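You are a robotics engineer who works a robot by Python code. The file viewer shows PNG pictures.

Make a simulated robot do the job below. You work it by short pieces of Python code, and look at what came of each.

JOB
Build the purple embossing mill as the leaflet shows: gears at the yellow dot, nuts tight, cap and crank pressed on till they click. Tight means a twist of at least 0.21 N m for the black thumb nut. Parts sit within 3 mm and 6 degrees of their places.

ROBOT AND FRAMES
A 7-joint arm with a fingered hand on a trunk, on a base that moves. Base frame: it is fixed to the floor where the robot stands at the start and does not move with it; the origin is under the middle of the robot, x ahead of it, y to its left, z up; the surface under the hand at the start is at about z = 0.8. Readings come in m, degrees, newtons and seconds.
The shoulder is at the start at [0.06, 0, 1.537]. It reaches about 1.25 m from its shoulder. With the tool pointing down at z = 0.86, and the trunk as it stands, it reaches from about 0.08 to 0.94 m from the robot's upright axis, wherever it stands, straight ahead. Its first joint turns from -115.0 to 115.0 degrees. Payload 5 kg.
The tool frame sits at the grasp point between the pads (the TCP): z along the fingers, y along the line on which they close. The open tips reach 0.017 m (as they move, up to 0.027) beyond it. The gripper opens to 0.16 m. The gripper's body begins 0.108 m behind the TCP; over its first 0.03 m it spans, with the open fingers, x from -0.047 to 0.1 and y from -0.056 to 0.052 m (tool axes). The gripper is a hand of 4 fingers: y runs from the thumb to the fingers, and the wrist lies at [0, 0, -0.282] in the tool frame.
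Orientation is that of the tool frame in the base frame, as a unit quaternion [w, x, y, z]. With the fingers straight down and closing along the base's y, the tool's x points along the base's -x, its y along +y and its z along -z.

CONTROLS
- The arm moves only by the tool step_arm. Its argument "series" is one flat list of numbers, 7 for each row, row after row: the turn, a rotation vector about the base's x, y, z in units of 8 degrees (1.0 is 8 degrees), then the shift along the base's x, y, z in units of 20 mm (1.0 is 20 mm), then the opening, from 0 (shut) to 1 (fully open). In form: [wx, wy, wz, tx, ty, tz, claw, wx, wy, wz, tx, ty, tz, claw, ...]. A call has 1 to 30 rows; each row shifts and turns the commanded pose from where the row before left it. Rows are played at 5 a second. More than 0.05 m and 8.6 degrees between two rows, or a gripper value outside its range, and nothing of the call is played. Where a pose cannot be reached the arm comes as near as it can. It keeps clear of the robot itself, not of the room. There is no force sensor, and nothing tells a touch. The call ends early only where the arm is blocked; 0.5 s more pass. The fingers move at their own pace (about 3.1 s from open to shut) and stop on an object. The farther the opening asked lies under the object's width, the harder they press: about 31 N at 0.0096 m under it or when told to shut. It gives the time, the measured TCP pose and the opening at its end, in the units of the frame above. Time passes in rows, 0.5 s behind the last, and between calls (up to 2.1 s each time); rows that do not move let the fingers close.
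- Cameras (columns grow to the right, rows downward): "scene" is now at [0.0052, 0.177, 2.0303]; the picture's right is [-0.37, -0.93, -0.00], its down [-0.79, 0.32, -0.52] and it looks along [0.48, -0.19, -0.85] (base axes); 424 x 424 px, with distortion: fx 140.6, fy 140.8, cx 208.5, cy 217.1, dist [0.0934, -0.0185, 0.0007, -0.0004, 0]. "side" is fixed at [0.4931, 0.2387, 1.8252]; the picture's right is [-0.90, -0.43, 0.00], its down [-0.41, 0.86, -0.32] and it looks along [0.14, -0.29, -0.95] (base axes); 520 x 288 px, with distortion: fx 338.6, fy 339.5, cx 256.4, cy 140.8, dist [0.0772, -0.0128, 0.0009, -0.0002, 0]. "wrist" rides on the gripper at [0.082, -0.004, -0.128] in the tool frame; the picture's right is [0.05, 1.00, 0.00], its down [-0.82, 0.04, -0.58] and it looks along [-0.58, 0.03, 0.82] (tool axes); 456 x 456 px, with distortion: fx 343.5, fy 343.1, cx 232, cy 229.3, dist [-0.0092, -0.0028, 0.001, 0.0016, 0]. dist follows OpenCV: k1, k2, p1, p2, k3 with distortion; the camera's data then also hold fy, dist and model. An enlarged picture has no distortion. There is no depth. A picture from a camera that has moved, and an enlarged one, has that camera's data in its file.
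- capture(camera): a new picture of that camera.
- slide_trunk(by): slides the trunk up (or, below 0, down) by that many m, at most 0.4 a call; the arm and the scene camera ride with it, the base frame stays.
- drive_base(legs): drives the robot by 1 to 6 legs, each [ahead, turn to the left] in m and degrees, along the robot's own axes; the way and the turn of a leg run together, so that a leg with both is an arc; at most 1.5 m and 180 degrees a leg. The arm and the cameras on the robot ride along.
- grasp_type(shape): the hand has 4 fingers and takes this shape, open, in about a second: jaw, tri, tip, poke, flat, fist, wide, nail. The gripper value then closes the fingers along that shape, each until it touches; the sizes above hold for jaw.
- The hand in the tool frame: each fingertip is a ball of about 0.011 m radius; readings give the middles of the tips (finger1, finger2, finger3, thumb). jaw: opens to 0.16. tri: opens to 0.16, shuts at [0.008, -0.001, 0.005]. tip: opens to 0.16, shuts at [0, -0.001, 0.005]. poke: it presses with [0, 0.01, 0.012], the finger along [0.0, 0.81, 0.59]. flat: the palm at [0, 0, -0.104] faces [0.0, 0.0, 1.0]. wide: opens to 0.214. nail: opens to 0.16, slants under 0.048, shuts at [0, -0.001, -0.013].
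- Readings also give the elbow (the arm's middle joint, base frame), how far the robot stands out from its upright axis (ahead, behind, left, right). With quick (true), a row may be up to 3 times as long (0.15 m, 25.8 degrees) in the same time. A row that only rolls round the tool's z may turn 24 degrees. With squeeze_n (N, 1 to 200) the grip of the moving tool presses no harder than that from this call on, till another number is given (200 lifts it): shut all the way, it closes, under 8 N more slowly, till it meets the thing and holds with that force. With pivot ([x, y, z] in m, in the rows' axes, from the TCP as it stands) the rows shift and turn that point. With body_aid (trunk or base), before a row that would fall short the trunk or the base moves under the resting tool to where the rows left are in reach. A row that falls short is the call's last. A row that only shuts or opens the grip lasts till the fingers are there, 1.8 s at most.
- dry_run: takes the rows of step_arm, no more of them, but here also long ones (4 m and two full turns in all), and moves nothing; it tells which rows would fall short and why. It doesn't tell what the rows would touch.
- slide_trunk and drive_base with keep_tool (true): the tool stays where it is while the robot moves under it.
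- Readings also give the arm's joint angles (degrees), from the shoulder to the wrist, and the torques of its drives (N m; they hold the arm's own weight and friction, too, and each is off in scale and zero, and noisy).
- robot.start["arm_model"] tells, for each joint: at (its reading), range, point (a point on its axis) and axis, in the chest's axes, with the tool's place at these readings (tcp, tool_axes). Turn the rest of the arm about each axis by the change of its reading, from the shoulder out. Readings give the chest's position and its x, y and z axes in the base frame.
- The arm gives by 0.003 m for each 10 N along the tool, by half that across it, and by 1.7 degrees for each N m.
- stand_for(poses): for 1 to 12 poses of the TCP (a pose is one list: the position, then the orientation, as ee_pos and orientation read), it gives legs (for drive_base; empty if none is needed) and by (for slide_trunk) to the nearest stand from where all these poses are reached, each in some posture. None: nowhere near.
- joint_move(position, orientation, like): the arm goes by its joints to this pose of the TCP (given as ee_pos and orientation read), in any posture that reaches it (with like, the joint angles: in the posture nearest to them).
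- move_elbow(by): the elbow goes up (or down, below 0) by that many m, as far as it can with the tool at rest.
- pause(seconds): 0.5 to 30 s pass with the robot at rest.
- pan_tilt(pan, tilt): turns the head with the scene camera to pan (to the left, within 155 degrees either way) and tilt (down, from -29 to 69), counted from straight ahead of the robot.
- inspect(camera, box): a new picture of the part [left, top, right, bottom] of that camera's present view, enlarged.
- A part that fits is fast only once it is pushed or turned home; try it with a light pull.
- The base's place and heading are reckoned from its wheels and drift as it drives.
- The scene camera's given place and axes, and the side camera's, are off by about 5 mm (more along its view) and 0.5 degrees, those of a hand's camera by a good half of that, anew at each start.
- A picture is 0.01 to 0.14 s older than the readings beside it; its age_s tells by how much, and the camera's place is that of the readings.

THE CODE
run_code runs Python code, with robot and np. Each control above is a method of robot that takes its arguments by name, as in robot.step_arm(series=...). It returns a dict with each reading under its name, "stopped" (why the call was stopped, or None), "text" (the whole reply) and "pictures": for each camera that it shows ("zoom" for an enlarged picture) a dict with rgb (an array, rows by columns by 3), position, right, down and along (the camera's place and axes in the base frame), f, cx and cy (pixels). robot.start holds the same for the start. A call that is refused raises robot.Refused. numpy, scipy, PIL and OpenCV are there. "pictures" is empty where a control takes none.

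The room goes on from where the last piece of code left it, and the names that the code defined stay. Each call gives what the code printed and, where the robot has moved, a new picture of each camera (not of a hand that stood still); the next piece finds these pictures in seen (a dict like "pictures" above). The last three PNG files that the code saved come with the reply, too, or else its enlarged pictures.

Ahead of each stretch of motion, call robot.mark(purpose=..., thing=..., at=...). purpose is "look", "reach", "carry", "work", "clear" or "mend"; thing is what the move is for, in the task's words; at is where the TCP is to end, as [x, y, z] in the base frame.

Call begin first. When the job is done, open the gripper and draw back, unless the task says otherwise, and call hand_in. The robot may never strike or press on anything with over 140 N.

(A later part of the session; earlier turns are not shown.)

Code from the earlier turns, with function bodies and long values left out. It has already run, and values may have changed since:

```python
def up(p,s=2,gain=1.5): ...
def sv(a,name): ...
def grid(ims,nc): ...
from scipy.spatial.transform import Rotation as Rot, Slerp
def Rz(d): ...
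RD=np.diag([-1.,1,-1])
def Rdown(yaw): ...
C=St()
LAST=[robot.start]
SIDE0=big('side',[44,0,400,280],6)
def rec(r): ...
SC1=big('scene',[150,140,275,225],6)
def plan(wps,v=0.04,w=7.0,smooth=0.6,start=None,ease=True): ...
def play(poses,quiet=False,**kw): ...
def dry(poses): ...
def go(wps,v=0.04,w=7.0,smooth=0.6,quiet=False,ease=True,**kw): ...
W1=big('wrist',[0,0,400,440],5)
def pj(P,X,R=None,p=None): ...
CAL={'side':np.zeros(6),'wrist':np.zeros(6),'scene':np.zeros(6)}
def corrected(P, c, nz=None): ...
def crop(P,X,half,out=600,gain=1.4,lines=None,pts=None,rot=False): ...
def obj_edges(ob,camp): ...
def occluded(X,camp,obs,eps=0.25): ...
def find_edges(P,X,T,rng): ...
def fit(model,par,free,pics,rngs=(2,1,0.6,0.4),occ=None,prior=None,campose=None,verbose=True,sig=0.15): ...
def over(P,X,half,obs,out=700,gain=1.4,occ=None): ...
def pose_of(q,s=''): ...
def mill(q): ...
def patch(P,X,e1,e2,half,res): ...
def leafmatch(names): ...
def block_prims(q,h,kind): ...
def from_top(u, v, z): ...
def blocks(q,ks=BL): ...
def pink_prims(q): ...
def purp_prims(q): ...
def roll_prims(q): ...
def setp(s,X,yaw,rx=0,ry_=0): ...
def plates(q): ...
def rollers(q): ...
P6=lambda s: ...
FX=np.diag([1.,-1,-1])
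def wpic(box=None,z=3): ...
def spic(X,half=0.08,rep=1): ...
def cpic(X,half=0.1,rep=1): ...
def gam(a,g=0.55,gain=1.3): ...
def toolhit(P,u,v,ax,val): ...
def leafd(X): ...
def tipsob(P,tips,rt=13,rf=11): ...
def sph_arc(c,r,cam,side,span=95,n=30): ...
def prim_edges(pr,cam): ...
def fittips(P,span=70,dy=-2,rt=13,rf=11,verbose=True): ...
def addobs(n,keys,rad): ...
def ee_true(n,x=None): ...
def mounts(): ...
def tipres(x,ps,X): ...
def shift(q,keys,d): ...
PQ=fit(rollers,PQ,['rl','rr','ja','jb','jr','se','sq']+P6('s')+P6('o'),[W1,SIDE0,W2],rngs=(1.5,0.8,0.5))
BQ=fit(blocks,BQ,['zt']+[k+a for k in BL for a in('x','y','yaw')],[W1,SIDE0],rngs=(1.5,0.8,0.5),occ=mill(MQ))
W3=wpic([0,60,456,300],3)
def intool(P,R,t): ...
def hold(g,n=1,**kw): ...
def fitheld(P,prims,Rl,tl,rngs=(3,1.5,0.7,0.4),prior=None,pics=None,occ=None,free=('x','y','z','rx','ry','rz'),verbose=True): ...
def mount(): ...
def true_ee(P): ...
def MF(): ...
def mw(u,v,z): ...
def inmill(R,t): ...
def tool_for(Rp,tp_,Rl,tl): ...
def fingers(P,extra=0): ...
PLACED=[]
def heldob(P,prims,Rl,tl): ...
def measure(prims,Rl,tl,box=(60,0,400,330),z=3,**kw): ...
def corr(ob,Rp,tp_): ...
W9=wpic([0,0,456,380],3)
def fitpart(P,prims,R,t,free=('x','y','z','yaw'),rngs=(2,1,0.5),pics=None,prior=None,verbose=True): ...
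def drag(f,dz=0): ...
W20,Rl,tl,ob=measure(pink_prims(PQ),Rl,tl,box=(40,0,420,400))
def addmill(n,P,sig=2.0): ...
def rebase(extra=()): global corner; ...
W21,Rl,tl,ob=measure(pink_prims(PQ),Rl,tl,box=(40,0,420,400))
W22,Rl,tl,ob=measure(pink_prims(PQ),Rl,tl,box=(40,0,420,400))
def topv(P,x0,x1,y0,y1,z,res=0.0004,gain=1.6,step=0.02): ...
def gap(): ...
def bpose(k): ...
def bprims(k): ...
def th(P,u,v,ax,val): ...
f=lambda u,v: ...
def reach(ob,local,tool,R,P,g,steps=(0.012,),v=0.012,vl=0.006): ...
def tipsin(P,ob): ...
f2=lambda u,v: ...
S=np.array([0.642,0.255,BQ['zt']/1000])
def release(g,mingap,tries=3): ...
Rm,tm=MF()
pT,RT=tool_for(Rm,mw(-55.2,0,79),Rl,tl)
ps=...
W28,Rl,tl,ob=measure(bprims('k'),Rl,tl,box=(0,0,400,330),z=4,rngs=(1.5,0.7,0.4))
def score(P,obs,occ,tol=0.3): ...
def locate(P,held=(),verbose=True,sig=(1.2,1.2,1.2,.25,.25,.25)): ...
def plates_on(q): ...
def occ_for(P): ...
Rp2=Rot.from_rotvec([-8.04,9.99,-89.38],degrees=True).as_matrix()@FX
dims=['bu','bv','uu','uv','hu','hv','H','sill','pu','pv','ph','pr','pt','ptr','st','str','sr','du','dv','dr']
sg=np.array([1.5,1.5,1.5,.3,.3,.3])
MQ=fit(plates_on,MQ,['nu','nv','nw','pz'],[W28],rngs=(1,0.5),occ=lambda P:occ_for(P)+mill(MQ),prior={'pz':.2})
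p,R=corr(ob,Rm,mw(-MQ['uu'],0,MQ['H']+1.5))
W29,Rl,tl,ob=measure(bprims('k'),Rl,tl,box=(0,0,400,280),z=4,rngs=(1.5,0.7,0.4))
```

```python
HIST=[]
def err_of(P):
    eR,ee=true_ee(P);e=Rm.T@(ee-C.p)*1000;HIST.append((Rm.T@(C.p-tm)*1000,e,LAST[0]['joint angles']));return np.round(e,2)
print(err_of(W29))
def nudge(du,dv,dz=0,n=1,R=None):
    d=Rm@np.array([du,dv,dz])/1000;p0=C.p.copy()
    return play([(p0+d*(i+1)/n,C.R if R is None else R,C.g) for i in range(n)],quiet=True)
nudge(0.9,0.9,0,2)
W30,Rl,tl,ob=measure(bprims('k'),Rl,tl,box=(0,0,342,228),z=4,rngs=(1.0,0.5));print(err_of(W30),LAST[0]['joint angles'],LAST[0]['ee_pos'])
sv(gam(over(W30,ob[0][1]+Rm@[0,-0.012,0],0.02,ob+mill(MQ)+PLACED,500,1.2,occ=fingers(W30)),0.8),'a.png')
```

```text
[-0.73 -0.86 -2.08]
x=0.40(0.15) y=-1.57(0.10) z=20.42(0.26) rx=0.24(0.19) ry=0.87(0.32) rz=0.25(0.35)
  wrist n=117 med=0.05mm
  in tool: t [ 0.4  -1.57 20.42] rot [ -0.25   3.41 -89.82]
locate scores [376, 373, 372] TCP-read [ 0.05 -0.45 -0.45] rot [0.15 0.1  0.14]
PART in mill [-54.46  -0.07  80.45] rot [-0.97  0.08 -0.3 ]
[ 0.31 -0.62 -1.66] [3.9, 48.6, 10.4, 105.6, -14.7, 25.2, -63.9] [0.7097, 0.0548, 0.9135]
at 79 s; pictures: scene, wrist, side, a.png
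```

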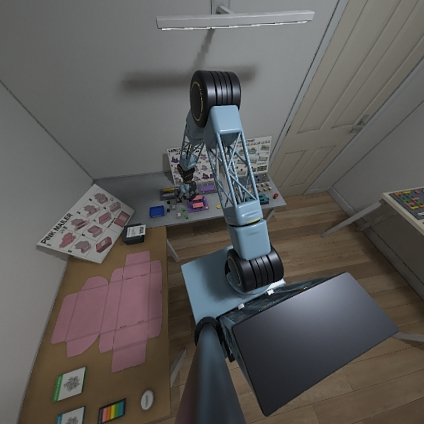

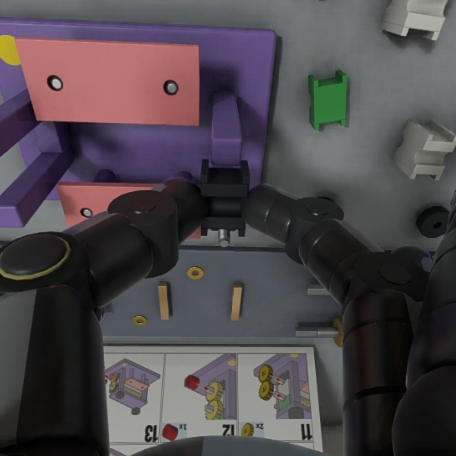

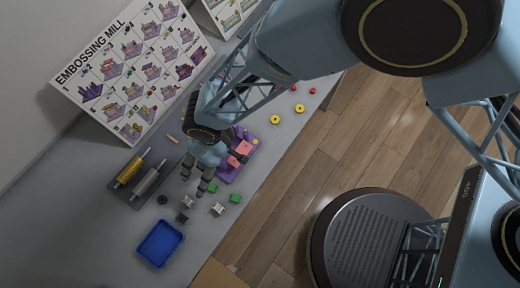

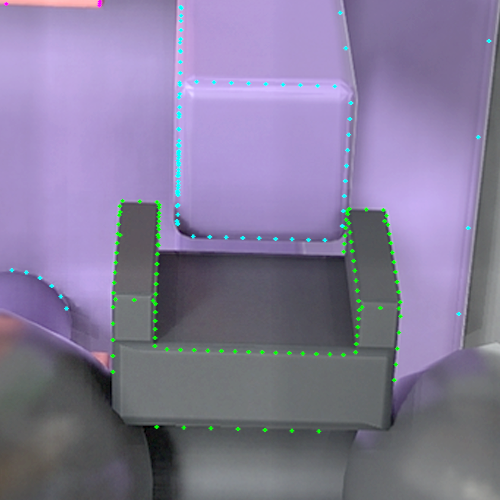

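```python
def path(pts,R=None,g=None,quiet=True,**kw):
    p0=C.p.copy();return play([(p0+Rm@np.array(p)/1000,C.R if R is None else R,C.g if g is None else g) for p in pts],quiet=quiet,**kw)
path([(-1.2,0,0),(-0.65,0,0),(-0.62,0,-1.5),(-0.6,0,-3),(-0.6,0,-5)])
W31,Rl,tl,ob=measure(bprims('k'),Rl,tl,box=(0,0,342,280),z=4,rngs=(2,1.0,0.5));print(err_of(W31),LAST[0]['joint torques'])
sv(gam(over(W31,ob[0][1]+Rm@[0,-0.006,0],0.028,ob+mill(MQ)+PLACED,600,1.2,occ=fingers(W31)),0.8),'a.png')
```

```text
x=0.37(0.13) y=-1.50(0.04) z=19.93(0.19) rx=-0.09(0.18) ry=-1.29(0.27) rz=-0.27(0.09)
  wrist n=156 med=0.05mm
  in tool: t [ 0.37 -1.5  19.93] rot [  0.7    2.33 -90.09]
locate scores [393, 392, 391] TCP-read [-1.15  0.27 -0.48] rot [0.11 0.17 0.17]
PART in mill [-54.9    0.5   75.62] rot [ 0.33  0.06 -0.09]
[ 0.49 -0.08 -1.99] [0.19, -38.79, 2.72, -9.47, 0.06, -0.23, 0.27]
at 80 s; pictures: scene, wrist, side, a.png
```

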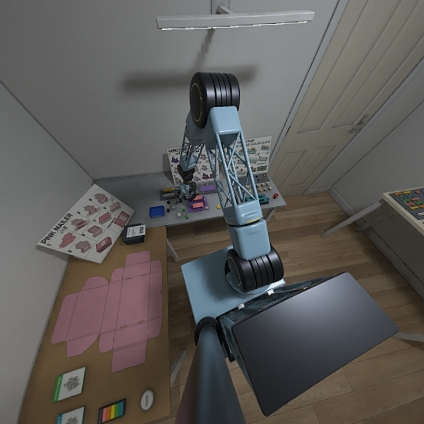

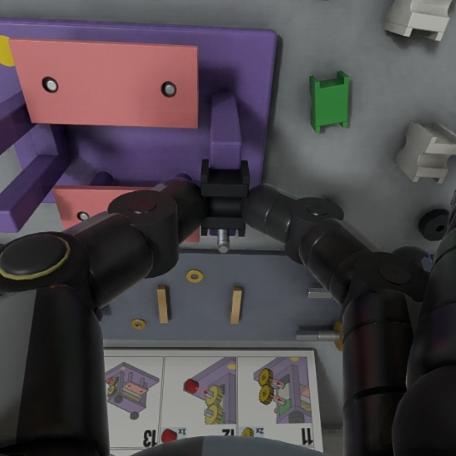

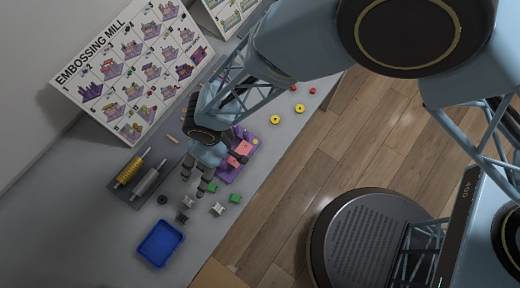

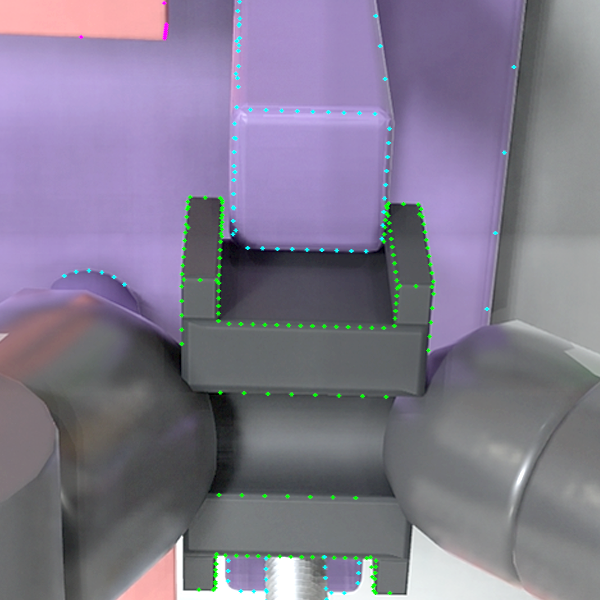

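```python
go([(C.p+Rm@[-0.0001,-0.0003,-0.012],None,0,0.006),(C.p+Rm@[0,-0.0003,-0.05],None,0,0.012),(C.p+Rm@[0,-0.0003,-0.0582],None,0,0.005)])
W32,Rl,tl,ob=measure(bprims('k'),Rl,tl,box=(0,0,342,280),z=4,rngs=(2,1.0,0.5));print(err_of(W32),LAST[0]['joint torques'])
sv(gam(over(W32,ob[0][1]+Rm@[0,-0.006,0],0.04,ob+mill(MQ)+PLACED,600,1.2,occ=fingers(W32)),0.8),'a.png')
```

```text
t 82.6 stop None pos [0.7108, 0.0561, 0.8502] err mm [ 0.6  0.9 -1.3] rot err [-0.09 -0.25 -0.26] grip 0.0149
 tips [[0.0305, 0.1073, -0.0015], [0.0002, 0.0161, 0.0065], [-0.0299, 0.0948, 0.0056], [0.0002, -0.0209, 0.0046]] 
 q [2.2, 54.6, 8.4, 103.8, -16.0, 20.4, -62.6] tau [1.45, -40.67, 2.45, -7.99, 0.02, -0.22, 0.33] chest z 1.2867
x=2.09(0.18) y=-2.29(0.05) z=16.43(0.31) rx=0.03(0.23) ry=-0.30(0.54) rz=1.75(0.13)
  wrist n=105 med=0.05mm
  in tool: t [ 2.09 -2.29 16.43] rot [  0.92   2.12 -88.33]
locate scores [180, 179, 179] TCP-read [-0.51 -0.67 -1.15] rot [-0.16  0.36  0.11]
PART in mill [-54.62  -1.38  20.38] rot [ 0.79 -0.3  -1.8 ]
[-0.23  0.08 -2.46] [1.45, -40.67, 2.45, -7.99, 0.02, -0.22, 0.33]
at 83 s; pictures: scene, wrist, side, a.png
```

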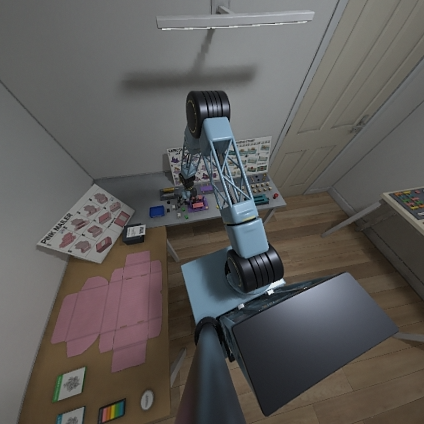

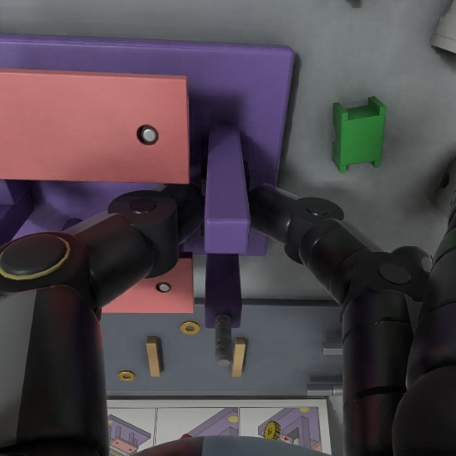

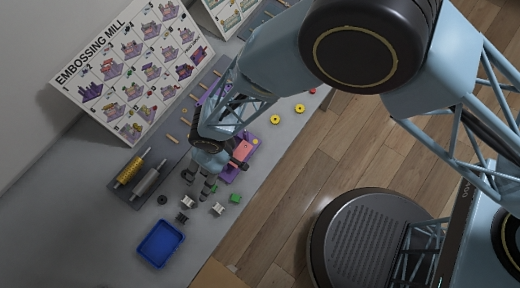

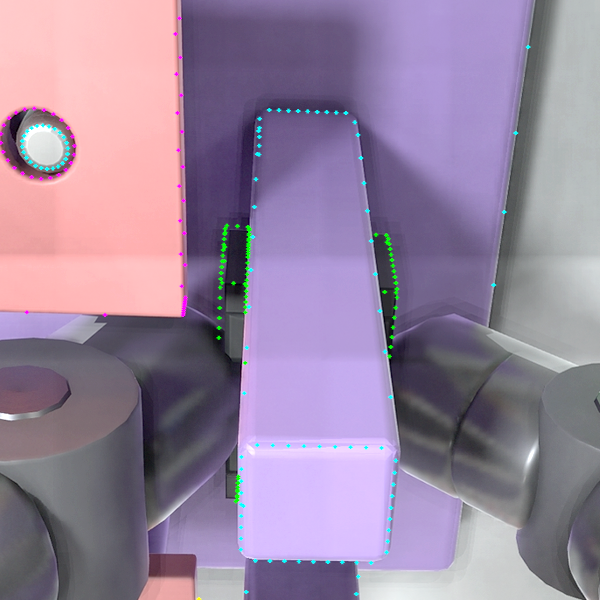

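```python
robot.mark(purpose='clear',thing='first black block',at=[float(x) for x in C.p+[0,0,0.09]])
assert release(0.20,27)
Rk,tk=bpose('k1');Rg=Rdown(BQ['k1yaw']+180);pg=tk+[0,0,0.0205]
p0=C.p.copy();R0=C.R.copy()
go([(p0+[0,0,0.02],None,0.2,0.012),(p0+[0,0,0.088],None,0.2,0.025)],quiet=True)
W33=wpic([100,0,342,228],4);locate(W33)
PLACED.append((Rm,mw(-55.15,0,16.3),bprims('k')))
ob=fitpart(W33,bprims('k'),*PLACED[-1][:2]);print(inmill(*ob[0][:2]))
a=gam(over(W33,mw(-55,0,30),0.035,ob+mill(MQ),500,1.2,occ=fingers(W33)),0.8)
robot.mark(purpose='reach',thing='second black block',at=[float(x) for x in pg])
ps=plan([(p0+[0.005,0.05,0.10],Rdown(10),0.21),(pg+[0,-0.01,0.085],Rg,0.225),(pg+[0,0,0.033],Rg,0.225,0.018)],v=0.035,w=8)
dry(ps);play(ps,squeeze_n=8)
W34=wpic([100,100,350,280],3)
ob=fitpart(W34,bprims('k'),Rk,tk,rngs=(3,1.5,0.5));tipsin(W34,ob)
sv(grid([a,gam(over(W34,tk+[0,0,0.01],0.05,ob,500))],2),'a.png')
```

```text
locate scores [252, 252, 252] TCP-read [ 0.32 -0.05 -0.98] rot [ 0.09 -0.02  0.2 ]
x=709.97(0.13) y=54.64(0.02) z=828.65(0.31) yaw=0.13(0.07)
  wrist n=165 med=0.09mm
(array([-55.60372464,   0.09064535,  16.52370371]), array([-0.0000316 , -0.00010517,  0.13148282]))
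17 rows: every row is in reach
t 90.0 stop None pos [0.7358, 0.2429, 0.8503] err mm [-0.2  0.7 -1.5] rot err [ 0.26  0.22 -0.28] grip 0.0331
 tips [[0.03, 0.1244, -0.0134], [0.0, 0.0274, 0.0075], [-0.03, 0.1247, -0.0158], [-0.0001, -0.0296, 0.0046]] 
 q [-0.9, 62.7, 27.3, 91.2, -42.3, 36.9, -120.3] tau [1.55, -42.4, 7.5, -8.9, 0.01, 0.09, 0.12] chest z 1.2869
x=736.49(0.02) y=242.53(0.08) z=799.71(0.16) yaw=0.18(0.07)
  wrist n=194 med=0.03mm
tips in part frame [array([ -0.6, -28.1,  44. ]), array([-0.3, 28.9, 46.6])]
at 90 s; pictures: scene, wrist, side, a.png
```

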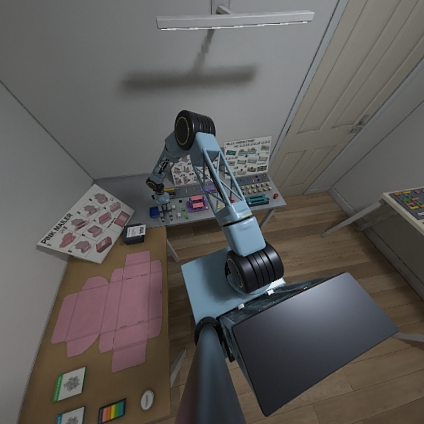

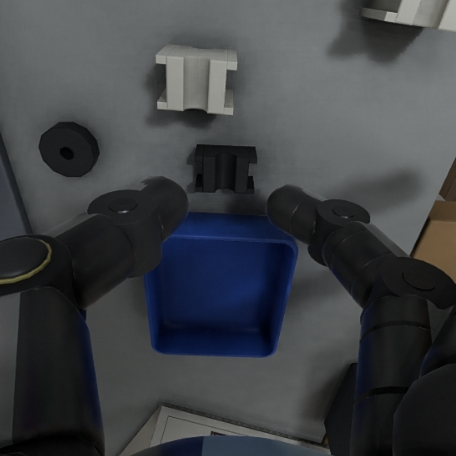

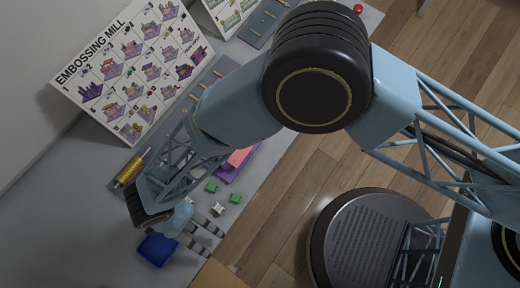

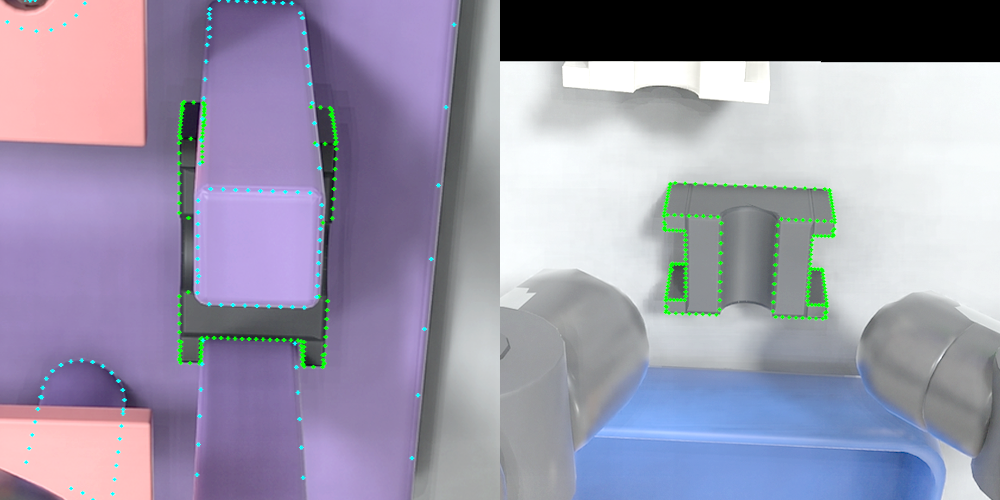

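```python
reach(ob,[0,0,15.9],[0,-0.3,5],Rg,W34,0.225)
hold(0.13,1,squeeze_n=8)
print(gap())
assert 17<gap()<29
robot.mark(purpose='carry',thing='second black block (to free ground, to grip it by its faces)',at=[0.642,0.255,0.82])
R1=Rdown(85);d=S-ob[0][1];d[2]=0;p1=C.p+d;dirv=-Rk[:,1]
go([(C.p+[0,0,0.012]+0.006*dirv,None,0.13,0.008),(C.p+[0,0,0.014]+0.06*dirv,None,0.13,0.022),(p1+[0,0,0.012]-0.05*d,R1,0.13,0.02),(p1+[0,0,-0.0005],R1,0.13,0.006)])
W35=wpic([100,120,350,280],3)
ob=fitpart(W35,bprims('k'),Rz(-95),S,free=('x','y','z','yaw','rx','ry'));tipsin(W35,ob)
sv(gam(over(W35,S+[0,0,0.01],0.035,ob,400)),'a.png')
```

```text
t 91.4 stop None pos [0.7359, 0.2425, 0.8211] err mm [-0.4  0.7 -0.2] rot err [ 0.26  0.22 -0.28] grip 0.0331
 tips [[0.03, 0.1244, -0.0134], [0.0, 0.0274, 0.0075], [-0.03, 0.1247, -0.0158], [-0.0001, -0.0296, 0.0046]] 
 q [-1.6, 65.3, 26.1, 89.8, -43.2, 35.3, -119.9] tau [1.08, -44.06, 7.09, -8.54, -0.11, 0.05, 0.12] chest z 1.2869
t 92.5 stop None pos [0.7359, 0.2428, 0.8211] err mm [-0.4  1.  -0.2] rot err [ 0.17  0.15 -0.28] grip 0.023
 tips [[0.0302, 0.113, -0.0052], [0.0, 0.0209, 0.0063], [-0.0303, 0.1116, -0.0053], [0.0006, -0.0231, 0.0035]] 
 q [-1.6, 65.4, 26.1, 89.8, -43.2, 35.3, -119.9] tau [1.63, -44.56, 7.56, -8.43, 0.2, 0.17, 0.29] chest z 1.2869
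20.0
t 94.8 stop None pos [0.6415, 0.2541, 0.8198] err mm [-0.3 -0.1 -1. ] rot err [ 0.08  0.08 -0.27] grip 0.0226
 tips [[0.0292, 0.0949, 0.0039], [0.0, 0.0209, 0.0063], [-0.0306, 0.0952, 0.0049], [0.0006, -0.0231, 0.0035]] 
 q [-6.2, 60.0, 22.3, 103.7, -47.6, 26.2, -112.5] tau [0.57, -40.0, 6.41, -6.38, 0.07, 0.15, 0.21] chest z 1.2869
x=640.99(0.09) y=256.60(0.15) z=799.46(0.27) yaw=0.11(0.30) rx=-0.23(0.39) ry=-0.26(0.29)
  wrist n=67 med=0.04mm
tips in part frame [array([  0.9, -20.4,  14.5]), array([ 1.7, 23.6, 17.3])]
at 95 s; pictures: scene, wrist, side, a.png
```

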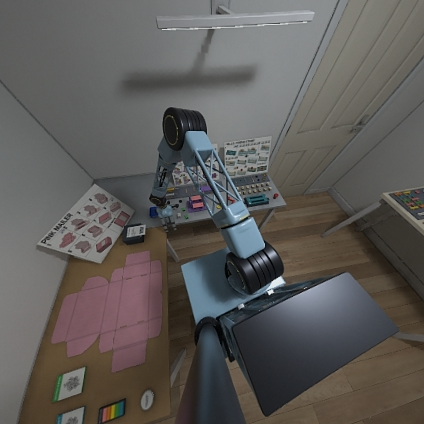

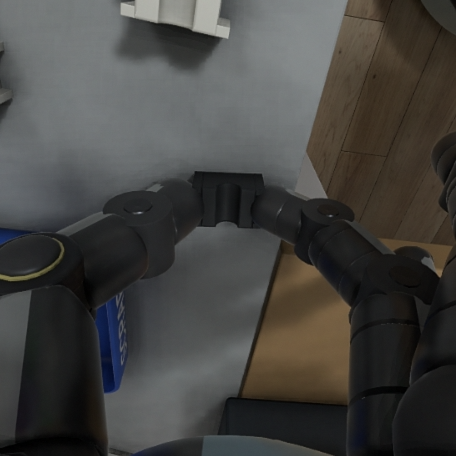

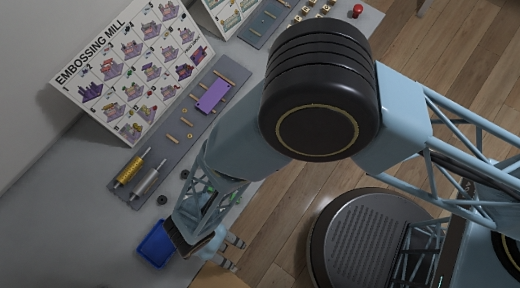

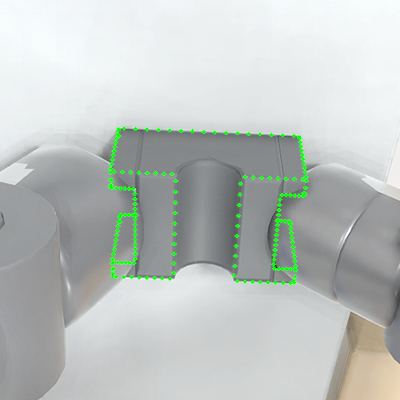

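```python
robot.mark(purpose='clear',thing='second black block',at=[0.642,0.256,0.85])
assert release(0.26,33)
Rk,tk=Rz(-94.9),np.array([0.641,0.2555,BQ['zt']/1000]);Rg=Rdown(-5)
robot.mark(purpose='reach',thing='second black block',at=[0.642,0.256,0.819])
p0=C.p.copy()
go([(p0+[0,0,0.026],None,0.26,0.012),(p0+[0,0,0.032],Rdown(40),0.24),(p0+[0,0.001,0.026],Rg,0.20)],w=8,quiet=True)
W36=wpic([100,100,350,280],3)
ob=fitpart(W36,bprims('k'),Rk,tk,rngs=(3,1.5,0.5));tipsin(W36,ob)
assert np.linalg.norm(ob[0][1]-tk)<0.004
Rg=ob[0][0]@Rz(90)@RD
reach(ob,[0,0,14.5],[0,0.2,4.7],Rg,W36,0.20)
hold(0.0,1,squeeze_n=10)
robot.mark(purpose='carry',thing='second black block',at=[0.691,-0.054,0.848])
go([(C.p+[0,0,0.01],None,0,0.006),(C.p+[0,0,0.05],None,0,0.02)])
W37=wpic([130,140,330,280],4)
Rl=Rg.T@ob[0][0];tl=np.array([0,-1,19.5])
Rl,tl,ob=fitheld(W37,bprims('k'),Rl,tl,occ=fingers(W37));tipsin(W37,ob)
sv(gam(over(W37,ob[0][1]+[0,0,0.01],0.03,ob,400,occ=fingers(W37))),'a.png')
```

```text
x=642.92(0.10) y=253.30(0.02) z=798.49(0.19) yaw=-0.45(0.07)
  wrist n=191 med=0.05mm
tips in part frame [array([-26.9,   0.2,  40.4]), array([28.5, -0.4, 41.7])]
t 101.5 stop None pos [0.6408, 0.2551, 0.8196] err mm [-0.9  0.5  0. ] rot err [ 0.11 -0.12 -0.38] grip 0.0319
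 tips [[0.0297, 0.1243, -0.0148], [-0.0001, 0.0265, 0.0061], [-0.03, 0.1258, -0.0152], [0.0001, -0.0282, 0.004]] 
 q [-19.7, 57.2, 5.0, 103.9, -12.8, 19.3, -49.8] tau [0.48, -40.29, 1.72, -7.63, 0.13, -0.03, 0.31] chest z 1.2867
t 103.1 stop None pos [0.6408, 0.2553, 0.8194] err mm [-0.9  0.7 -0.2] rot err [ 0.11 -0.12 -0.38] grip 0.0163
 tips [[0.03, 0.1122, -0.0054], [-0.0001, 0.0168, 0.0058], [-0.0306, 0.1139, -0.0064], [0.0005, -0.0201, 0.0041]] 
 q [-19.7, 57.2, 5.1, 103.9, -12.8, 19.3, -49.8] tau [0.82, -40.75, 1.58, -6.4, 0.16, -0.3, 0.18] chest z 1.2867
t 104.8 stop None pos [0.6405, 0.2558, 0.8692] err mm [-1.2  1.2 -0.4] rot err [ 0.11 -0.12 -0.38] grip 0.0155
 tips [[0.0299, 0.0943, 0.0043], [-0.0001, 0.0168, 0.0058], [-0.0302, 0.0951, 0.0039], [0.0005, -0.0201, 0.0041]] 
 q [-18.9, 52.1, 6.1, 105.9, -12.6, 22.4, -50.0] tau [1.54, -39.72, 1.53, -7.89, 0.15, -0.01, 0.17] chest z 1.2867
x=-0.66(0.14) y=-0.28(0.04) z=19.95(0.19) rx=0.55(0.19) ry=-0.06(0.23) rz=-0.57(0.09)
  wrist n=153 med=0.05mm
  in tool: t [-0.66 -0.28 19.95] rot [  0.48   0.38 -90.57]
tips in part frame [array([-16.9,  -0.4,  14.3]), array([20. , -1.3, 15.7])]
at 105 s; pictures: scene, wrist, side, a.png
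```

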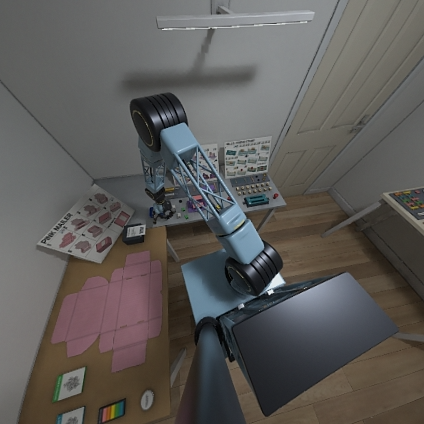

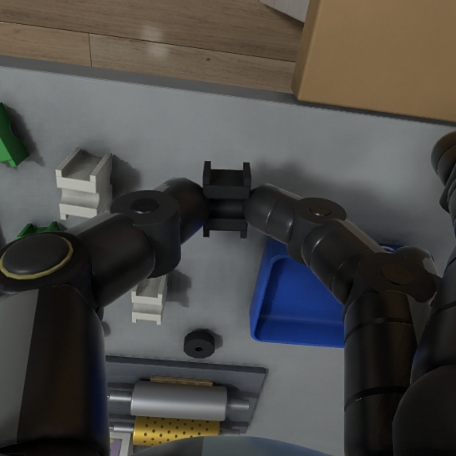

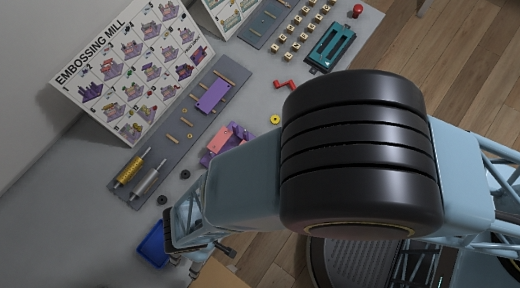

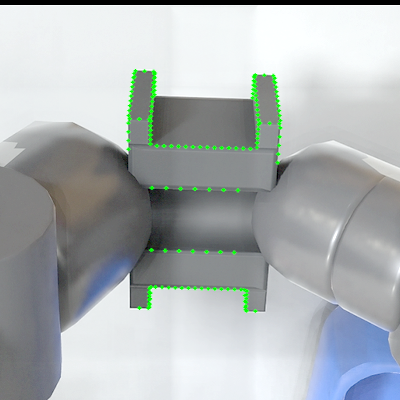

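```python
R180=Rm@Rz(180)
pT,RT=tool_for(R180,mw(55.15-0.6,0,MQ['H']),Rl,tl);print(pT)
ps=plan([([0.648,0.22,0.935],Rdown(-30),0),([0.672,0.08,0.96],Rdown(-110),0),(pT+Rm@[-0.006,-0.001,0.04],RT,0),(pT+[0,0,0.018],RT,0,0.015),(pT+[0,0,0.0055],RT,0,0.007)],v=0.035,w=8.3)
dry(ps);play(ps)
def measure(prims,Rl,tl,box=(0,0,342,280),z=4,rngs=(1.5,0.7,0.4),Rref=None,**kw):
    P=wpic(list(box),z)
    locate(P,heldob(P,prims,Rl,tl),verbose=False)
    Rl,tl,ob=fitheld(P,prims,Rl,tl,occ=fingers(P,-1)+mill(MQ)+PLACED,rngs=rngs,verbose=False,**kw)
    eR,ee=true_ee(P);Rp=ob[0][0] if Rref is None else ob[0][0]@Rref.T
    t,r=inmill(Rp,ob[0][1])
    print('in tool',np.round(tl,2),np.round(Rot.from_matrix(Rl@FX).as_rotvec(degrees=True),2),'| PART in mill',np.round(t,2),'rot',np.round(r,2),'| arm err',err_of(P),'TCP-read',np.round((ee-P.ee)*1000,1))
    return P,Rl,tl,ob
W38,Rl,tl,ob=measure(bprims('k'),Rl,tl,Rref=Rz(180))
def view(P,ob,half=0.028,out=600,off=(0,0,0)): return gam(over(P,ob[0][1]+Rm@np.array(off)/1000,half,ob+mill(MQ)+PLACED,out,1.2,occ=fingers(P,-1)),0.8)
sv(view(W38,ob,0.04,800,(0,10,0)),'a.png')
```

```text
[ 0.69189117 -0.05413125  0.91181764]
28 rows: every row is in reach
t 110.8 stop None pos [0.6912, -0.0537, 0.9168] err mm [-0.7  0.4 -0.5] rot err [-0.07 -0.37 -0.11] grip 0.0156
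 tips [[0.0299, 0.0943, 0.0043], [-0.0001, 0.0168, 0.0058], [-0.0302, 0.0951, 0.0039], [0.0005, -0.0201, 0.0041]] 
 q [-19.4, 52.4, -31.3, 107.2, 46.7, 33.7, 58.1] tau [0.43, -37.27, -7.09, -7.81, 0.1, -0.29, 0.17] chest z 1.2894
in tool [-0.69 -0.27 20.19] [  0.44   0.44 -90.57] | PART in mill [53.39  2.39 83.83] rot [ 0.19 -0.11  0.09] | arm err [-1.21  2.39 -1.19] TCP-read [ 3.2  0.4 -0.7]
at 111 s; pictures: scene, wrist, side, a.png
```

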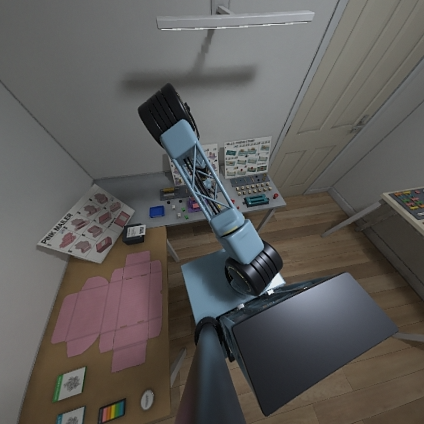

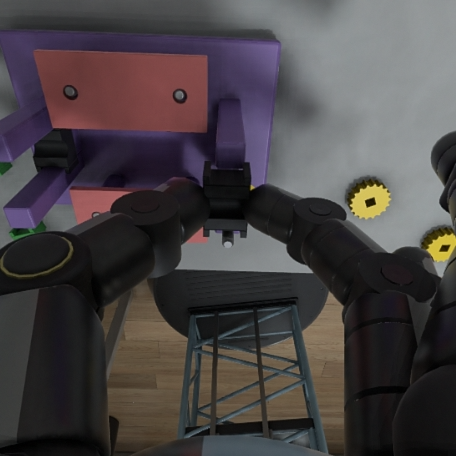

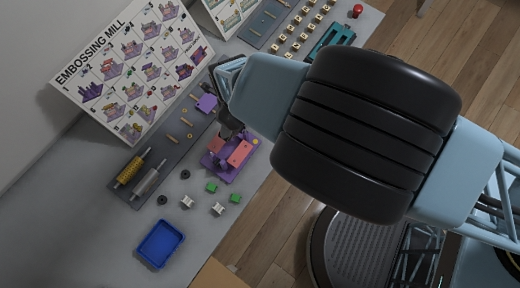

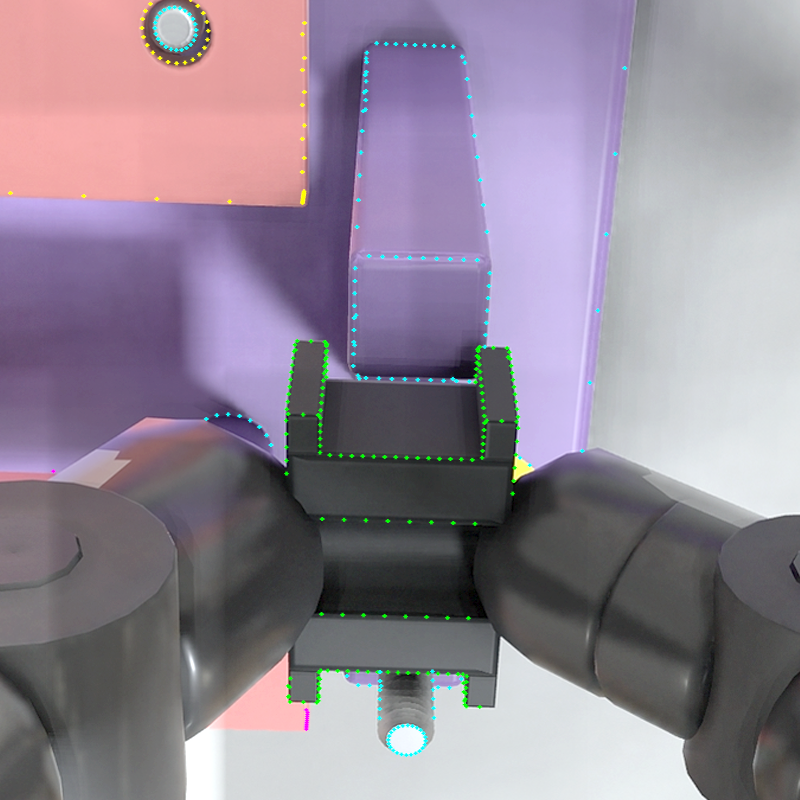

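```python
path([(0.8,-1.0,-0.8),(1.6,-2.0,-2.3)])
W39,Rl,tl,ob=measure(bprims('k'),Rl,tl,Rref=Rz(180))
sv(view(W39,ob,0.02,500,(0,10,0)),'a.png')
```

```text
in tool [-0.65 -0.28 20.12] [  0.47   0.46 -90.54] | PART in mill [54.89 -0.55 82.27] rot [-0.03  0.    0.06] | arm err [-1.28  1.47 -0.53] TCP-read [ 2.3  0.8 -1.3]
at 112 s; pictures: scene, wrist, side, a.png
```

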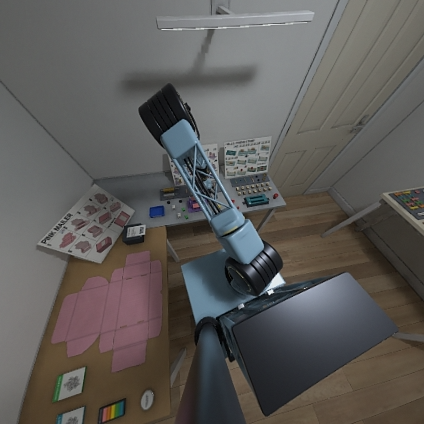

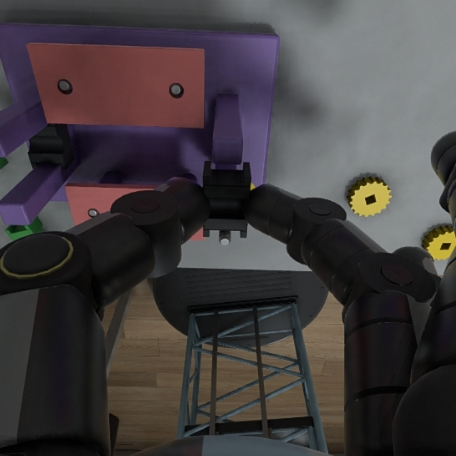

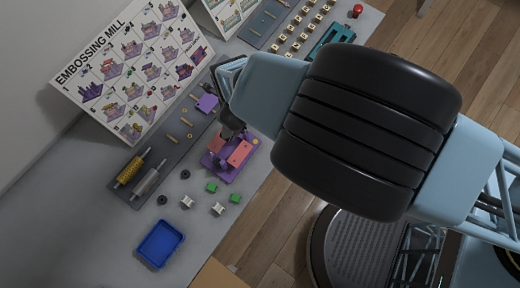

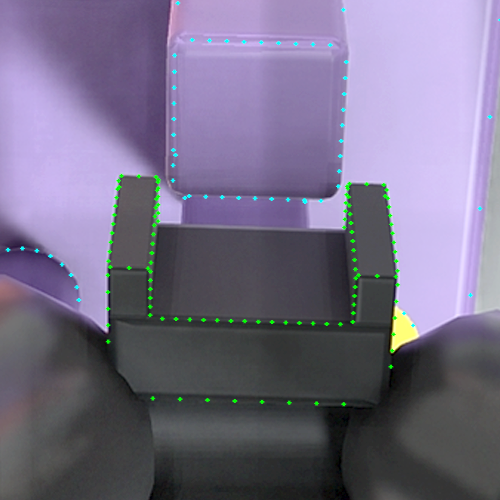

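```python
path([(0.1,0,-1.2),(0.15,0,-2.7),(0.15,0,-4.2),(0.15,0,-6)])
W40,Rl,tl,ob=measure(bprims('k'),Rl,tl,Rref=Rz(180))
sv(view(W40,ob,0.025,500,(0,6,0)),'a.png')
```

```text
in tool [-0.74 -0.26 20.3 ] [  0.52   0.43 -90.56] | PART in mill [55.12 -0.38 76.19] rot [-0.32  0.02  0.12] | arm err [-1.21  1.82 -0.42] TCP-read [ 1.7 -0.4  1.3]
at 113 s; pictures: scene, wrist, side, a.png
```

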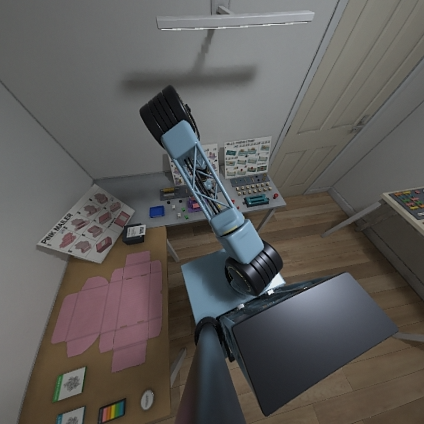

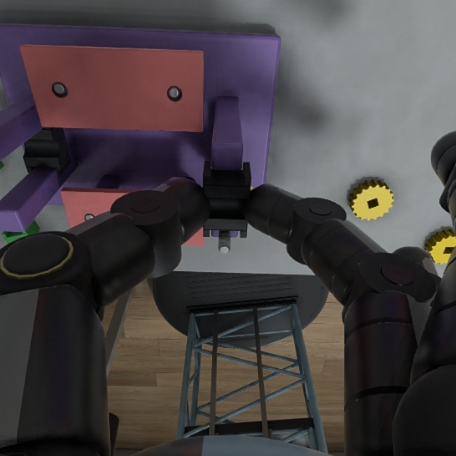

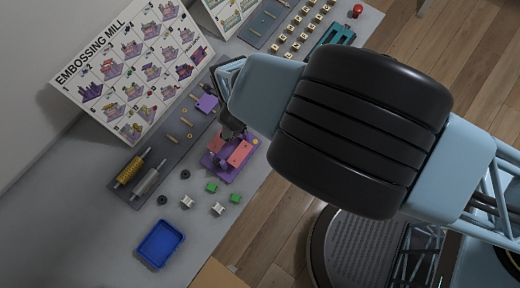

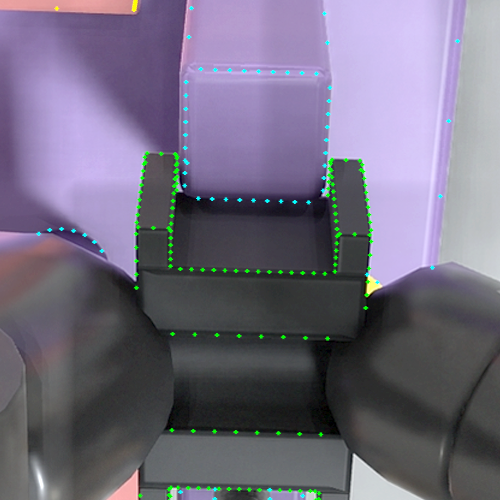

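```python
go([(C.p+Rm@[0,0.0002,-0.012],None,0,0.006),(C.p+Rm@[0,0.0003,-0.051],None,0,0.012),(C.p+Rm@[0,0.0003,-0.0592],None,0,0.005)])
W41=wpic([0,0,342,280],4);locate(W41,heldob(W41,bprims('k'),Rl,tl));print(inmill(*heldob(W41,bprims('k'),Rl,tl)[0][:2])[0],gap())
z=inmill(*heldob(W41,bprims('k'),Rl,tl)[0][:2])[0][2]
assert 15<z<19 and gap()<16
robot.mark(purpose='clear',thing='second black block',at=[float(x) for x in C.p+[0,0,0.09]])
assert release(0.20,27)
p0=C.p.copy()
go([(p0+[0,0,0.02],None,0.2,0.012),(p0+[0,0,0.088],None,0.2,0.025)],quiet=True)
W42=wpic([0,0,342,228],4);locate(W42)
PLACED.append((Rm,mw(55.15,0,16.3),bprims('k')))
ob=fitpart(W42,bprims('k'),*PLACED[-1][:2]);print(inmill(*ob[0][:2]))
sv(gam(over(W42,mw(55,0,30),0.035,ob+mill(MQ),500,1.2,occ=fingers(W42)),0.8),'a.png')
```

```text
t 114.5 stop None pos [0.6904, -0.0538, 0.8492] err mm [ 0.5  1.7 -0.6] rot err [ 0.08  0.08 -0.12] grip 0.0155
 tips [[0.0299, 0.0943, 0.0043], [-0.0001, 0.0168, 0.0058], [-0.0302, 0.0951, 0.0039], [0.0005, -0.0201, 0.0041]] 
 q [-15.9, 58.1, -26.6, 105.2, 49.8, 29.4, 55.5] tau [0.44, -40.33, -6.75, -7.54, 0.09, -0.12, 0.22] chest z 1.2894
locate scores [168, 166, 164] TCP-read [ 0.65 -0.07 -1.45] rot [-0.05 -0.02  0.06]
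[54.42983518 -0.98917382 15.34291475] 12.900000000000006
locate scores [510, 509, 509] TCP-read [ 2.07 -0.57  0.16] rot [-0.1   0.12  0.22]
x=690.82(0.12) y=-54.02(0.03) z=828.14(0.31) yaw=0.18(0.07)
  wrist n=164 med=0.07mm
(array([54.73005092, -0.3804813 , 16.03631734]), array([-0.00004424, -0.00014725,  0.18408061]))
at 118 s; pictures: scene, wrist, side, a.png
```

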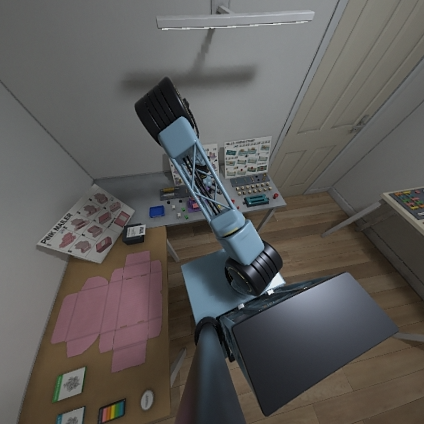

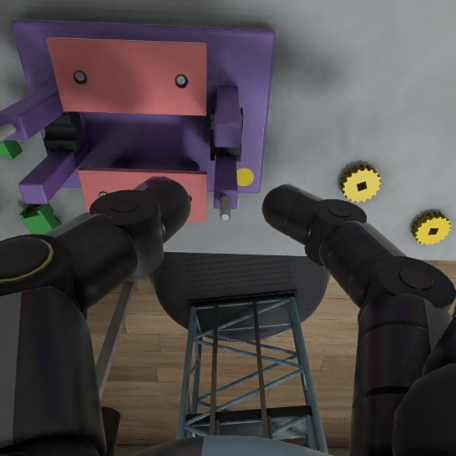

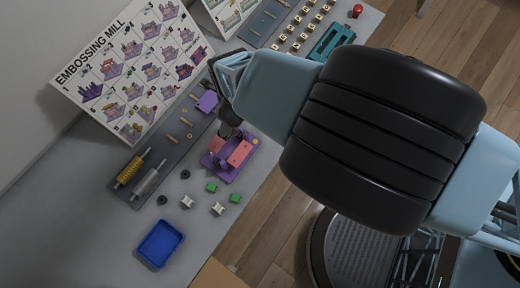

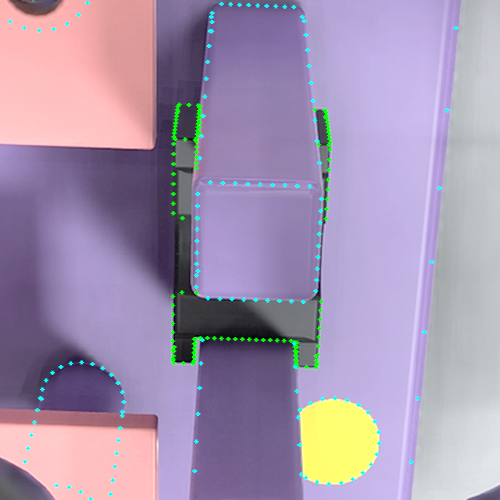

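```python
print('W1 thumb DIP',th(W1,84/.75,590/.75+250,0,15),W1.rd['fingertips'])
print('W9 thumb DIP',th(W9,197,628,0,15),'finger DIP',th(W9,1221,671,0,13),W9.rd['fingertips'])
print('W3 thumb DIP',th(W3,225,449,0,15),'finger DIP',th(W3,1141,508,0,13),W3.rd['fingertips'])
a=up(gam(robot.start['pictures']['wrist']['rgb'][100:400]),2,1)
def chain(P,ee,eR,pts,half,out=700,gain=2):
    return crop(P,ee+eR@[0,0,-0.05],half,out,gain,pts=np.array([ee+eR@np.array(p)/1000 for p in pts]))
sv(a,'a.png')
b=chain(SC1,np.array([0.4481,-0.3935,1.137]),RD,[(30,122,-12),(0,90,6),(-30,122,-12),(0,-93,4.6)],0.13)
c=chain(SIDE0,np.array([0.4481,-0.3935,1.137]),RD,[(30,90,6),(0,90,6),(-30,90,6)],0.09)
sv(grid([b,c],2),'b.png')
```

```text
W1 thumb DIP [ 15.  -73.8 -23.5] [[0.0306, 0.1155, -0.0062], [-0.0003, 0.0749, 0.0069], [-0.0295, 0.1161, -0.0071], [-0.0003, -0.0762, 0.004]]
W9 thumb DIP [ 15.  -58.7 -23.6] finger DIP [ 13.   66.7 -20.2] [[0.0307, 0.1251, -0.0151], [-0.0001, 0.0574, 0.0052], [-0.0305, 0.1252, -0.0151], [-0.001, -0.0584, 0.0043]]
W3 thumb DIP [ 15.  -54.8 -24.4] finger DIP [ 13.   54.9 -25.7] [[0.0301, 0.1203, -0.0112], [-0.0004, 0.0331, -0.0113], [-0.0296, 0.125, -0.0154], [-0.0002, -0.0337, -0.0145]]
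at 118 s; pictures: a.png, b.png
```

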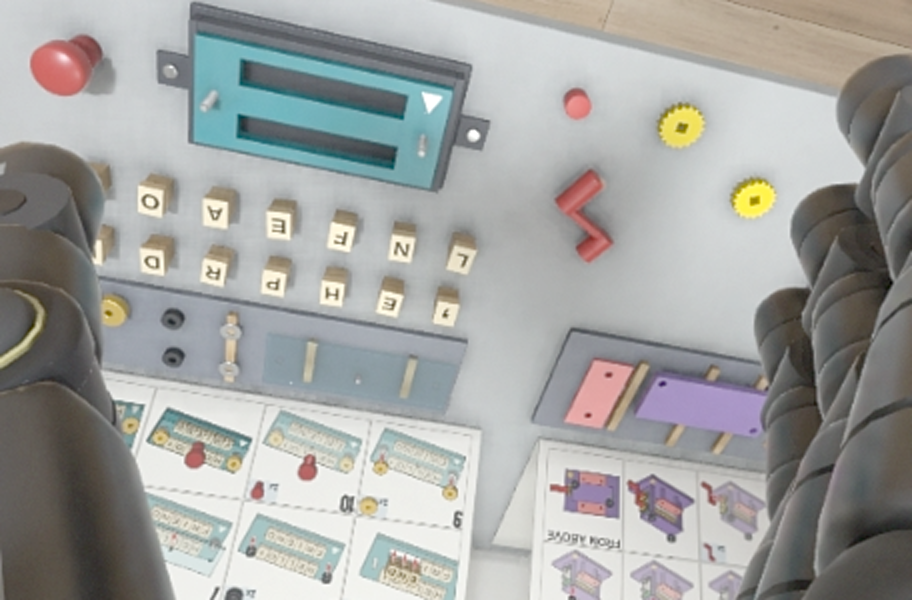

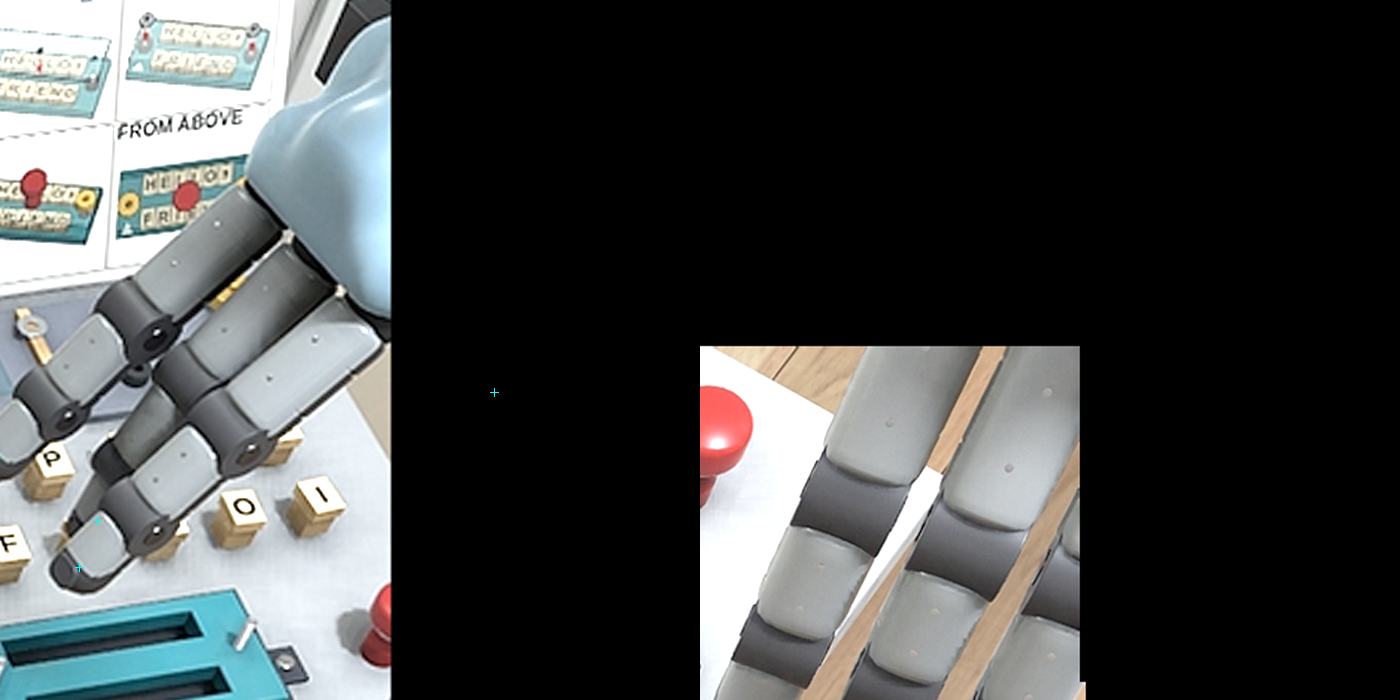

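```python
Rs,ts=pose_of(PQ,'s');Rs0=Rz(PQ['syaw']);Rg=Rdown(PQ['syaw']);pg=ts+Rs0@[0.001,0,0]+[0,0,0.011+0.005]
robot.mark(purpose='reach',thing='grey roller',at=[float(x) for x in pg])
rec(robot.grasp_type(shape='jaw'));C.g=1
ps=plan([(C.p+[0.05,0.06,0.025],Rdown(-165),0.8),(pg+[-0.01,-0.012,0.09],Rg,0.3),(pg+[0,0,0.035],Rg,0.23,0.015)],v=0.03,w=7)
dry(ps);play(ps)
W43=wpic([60,0,400,330],3)
ob=fitpart(W43,roll_prims(PQ),Rs,ts,rngs=(3,1.5,0.5),free=('x','y','z','yaw','rx'));tipsin(W43,ob)
sv(gam(over(W43,ts,0.09,ob,800)),'a.png')
```

```text
19 rows: every row is in reach
t 123.2 stop None pos [0.882, 0.1964, 0.8719] err mm [ 1.1  0.7 -0. ] rot err [-0.22  0.26 -0.19] grip 0.0372
 tips [[0.0295, 0.0279, 0.0049], [0.0001, 0.0293, 0.0055], [-0.0291, 0.0288, 0.0063], [0.0001, -0.0261, 0.0025]] 
 q [-21.9, 69.0, -16.2, 65.0, 20.0, 48.9, 13.2] tau [0.85, -49.72, -3.57, -13.34, 0.0, -0.01, 0.21] chest z 1.287
x=881.41(0.02) y=196.66(0.04) z=825.42(0.09) yaw=0.00(0.02) rx=-3.87(0.90)
  wrist n=168 med=0.09mm
tips in part frame [array([ 1.8, 29.7, 41.9]), array([  1.4, -25.7,  44.9])]
at 123 s; pictures: scene, wrist, side, a.png
```

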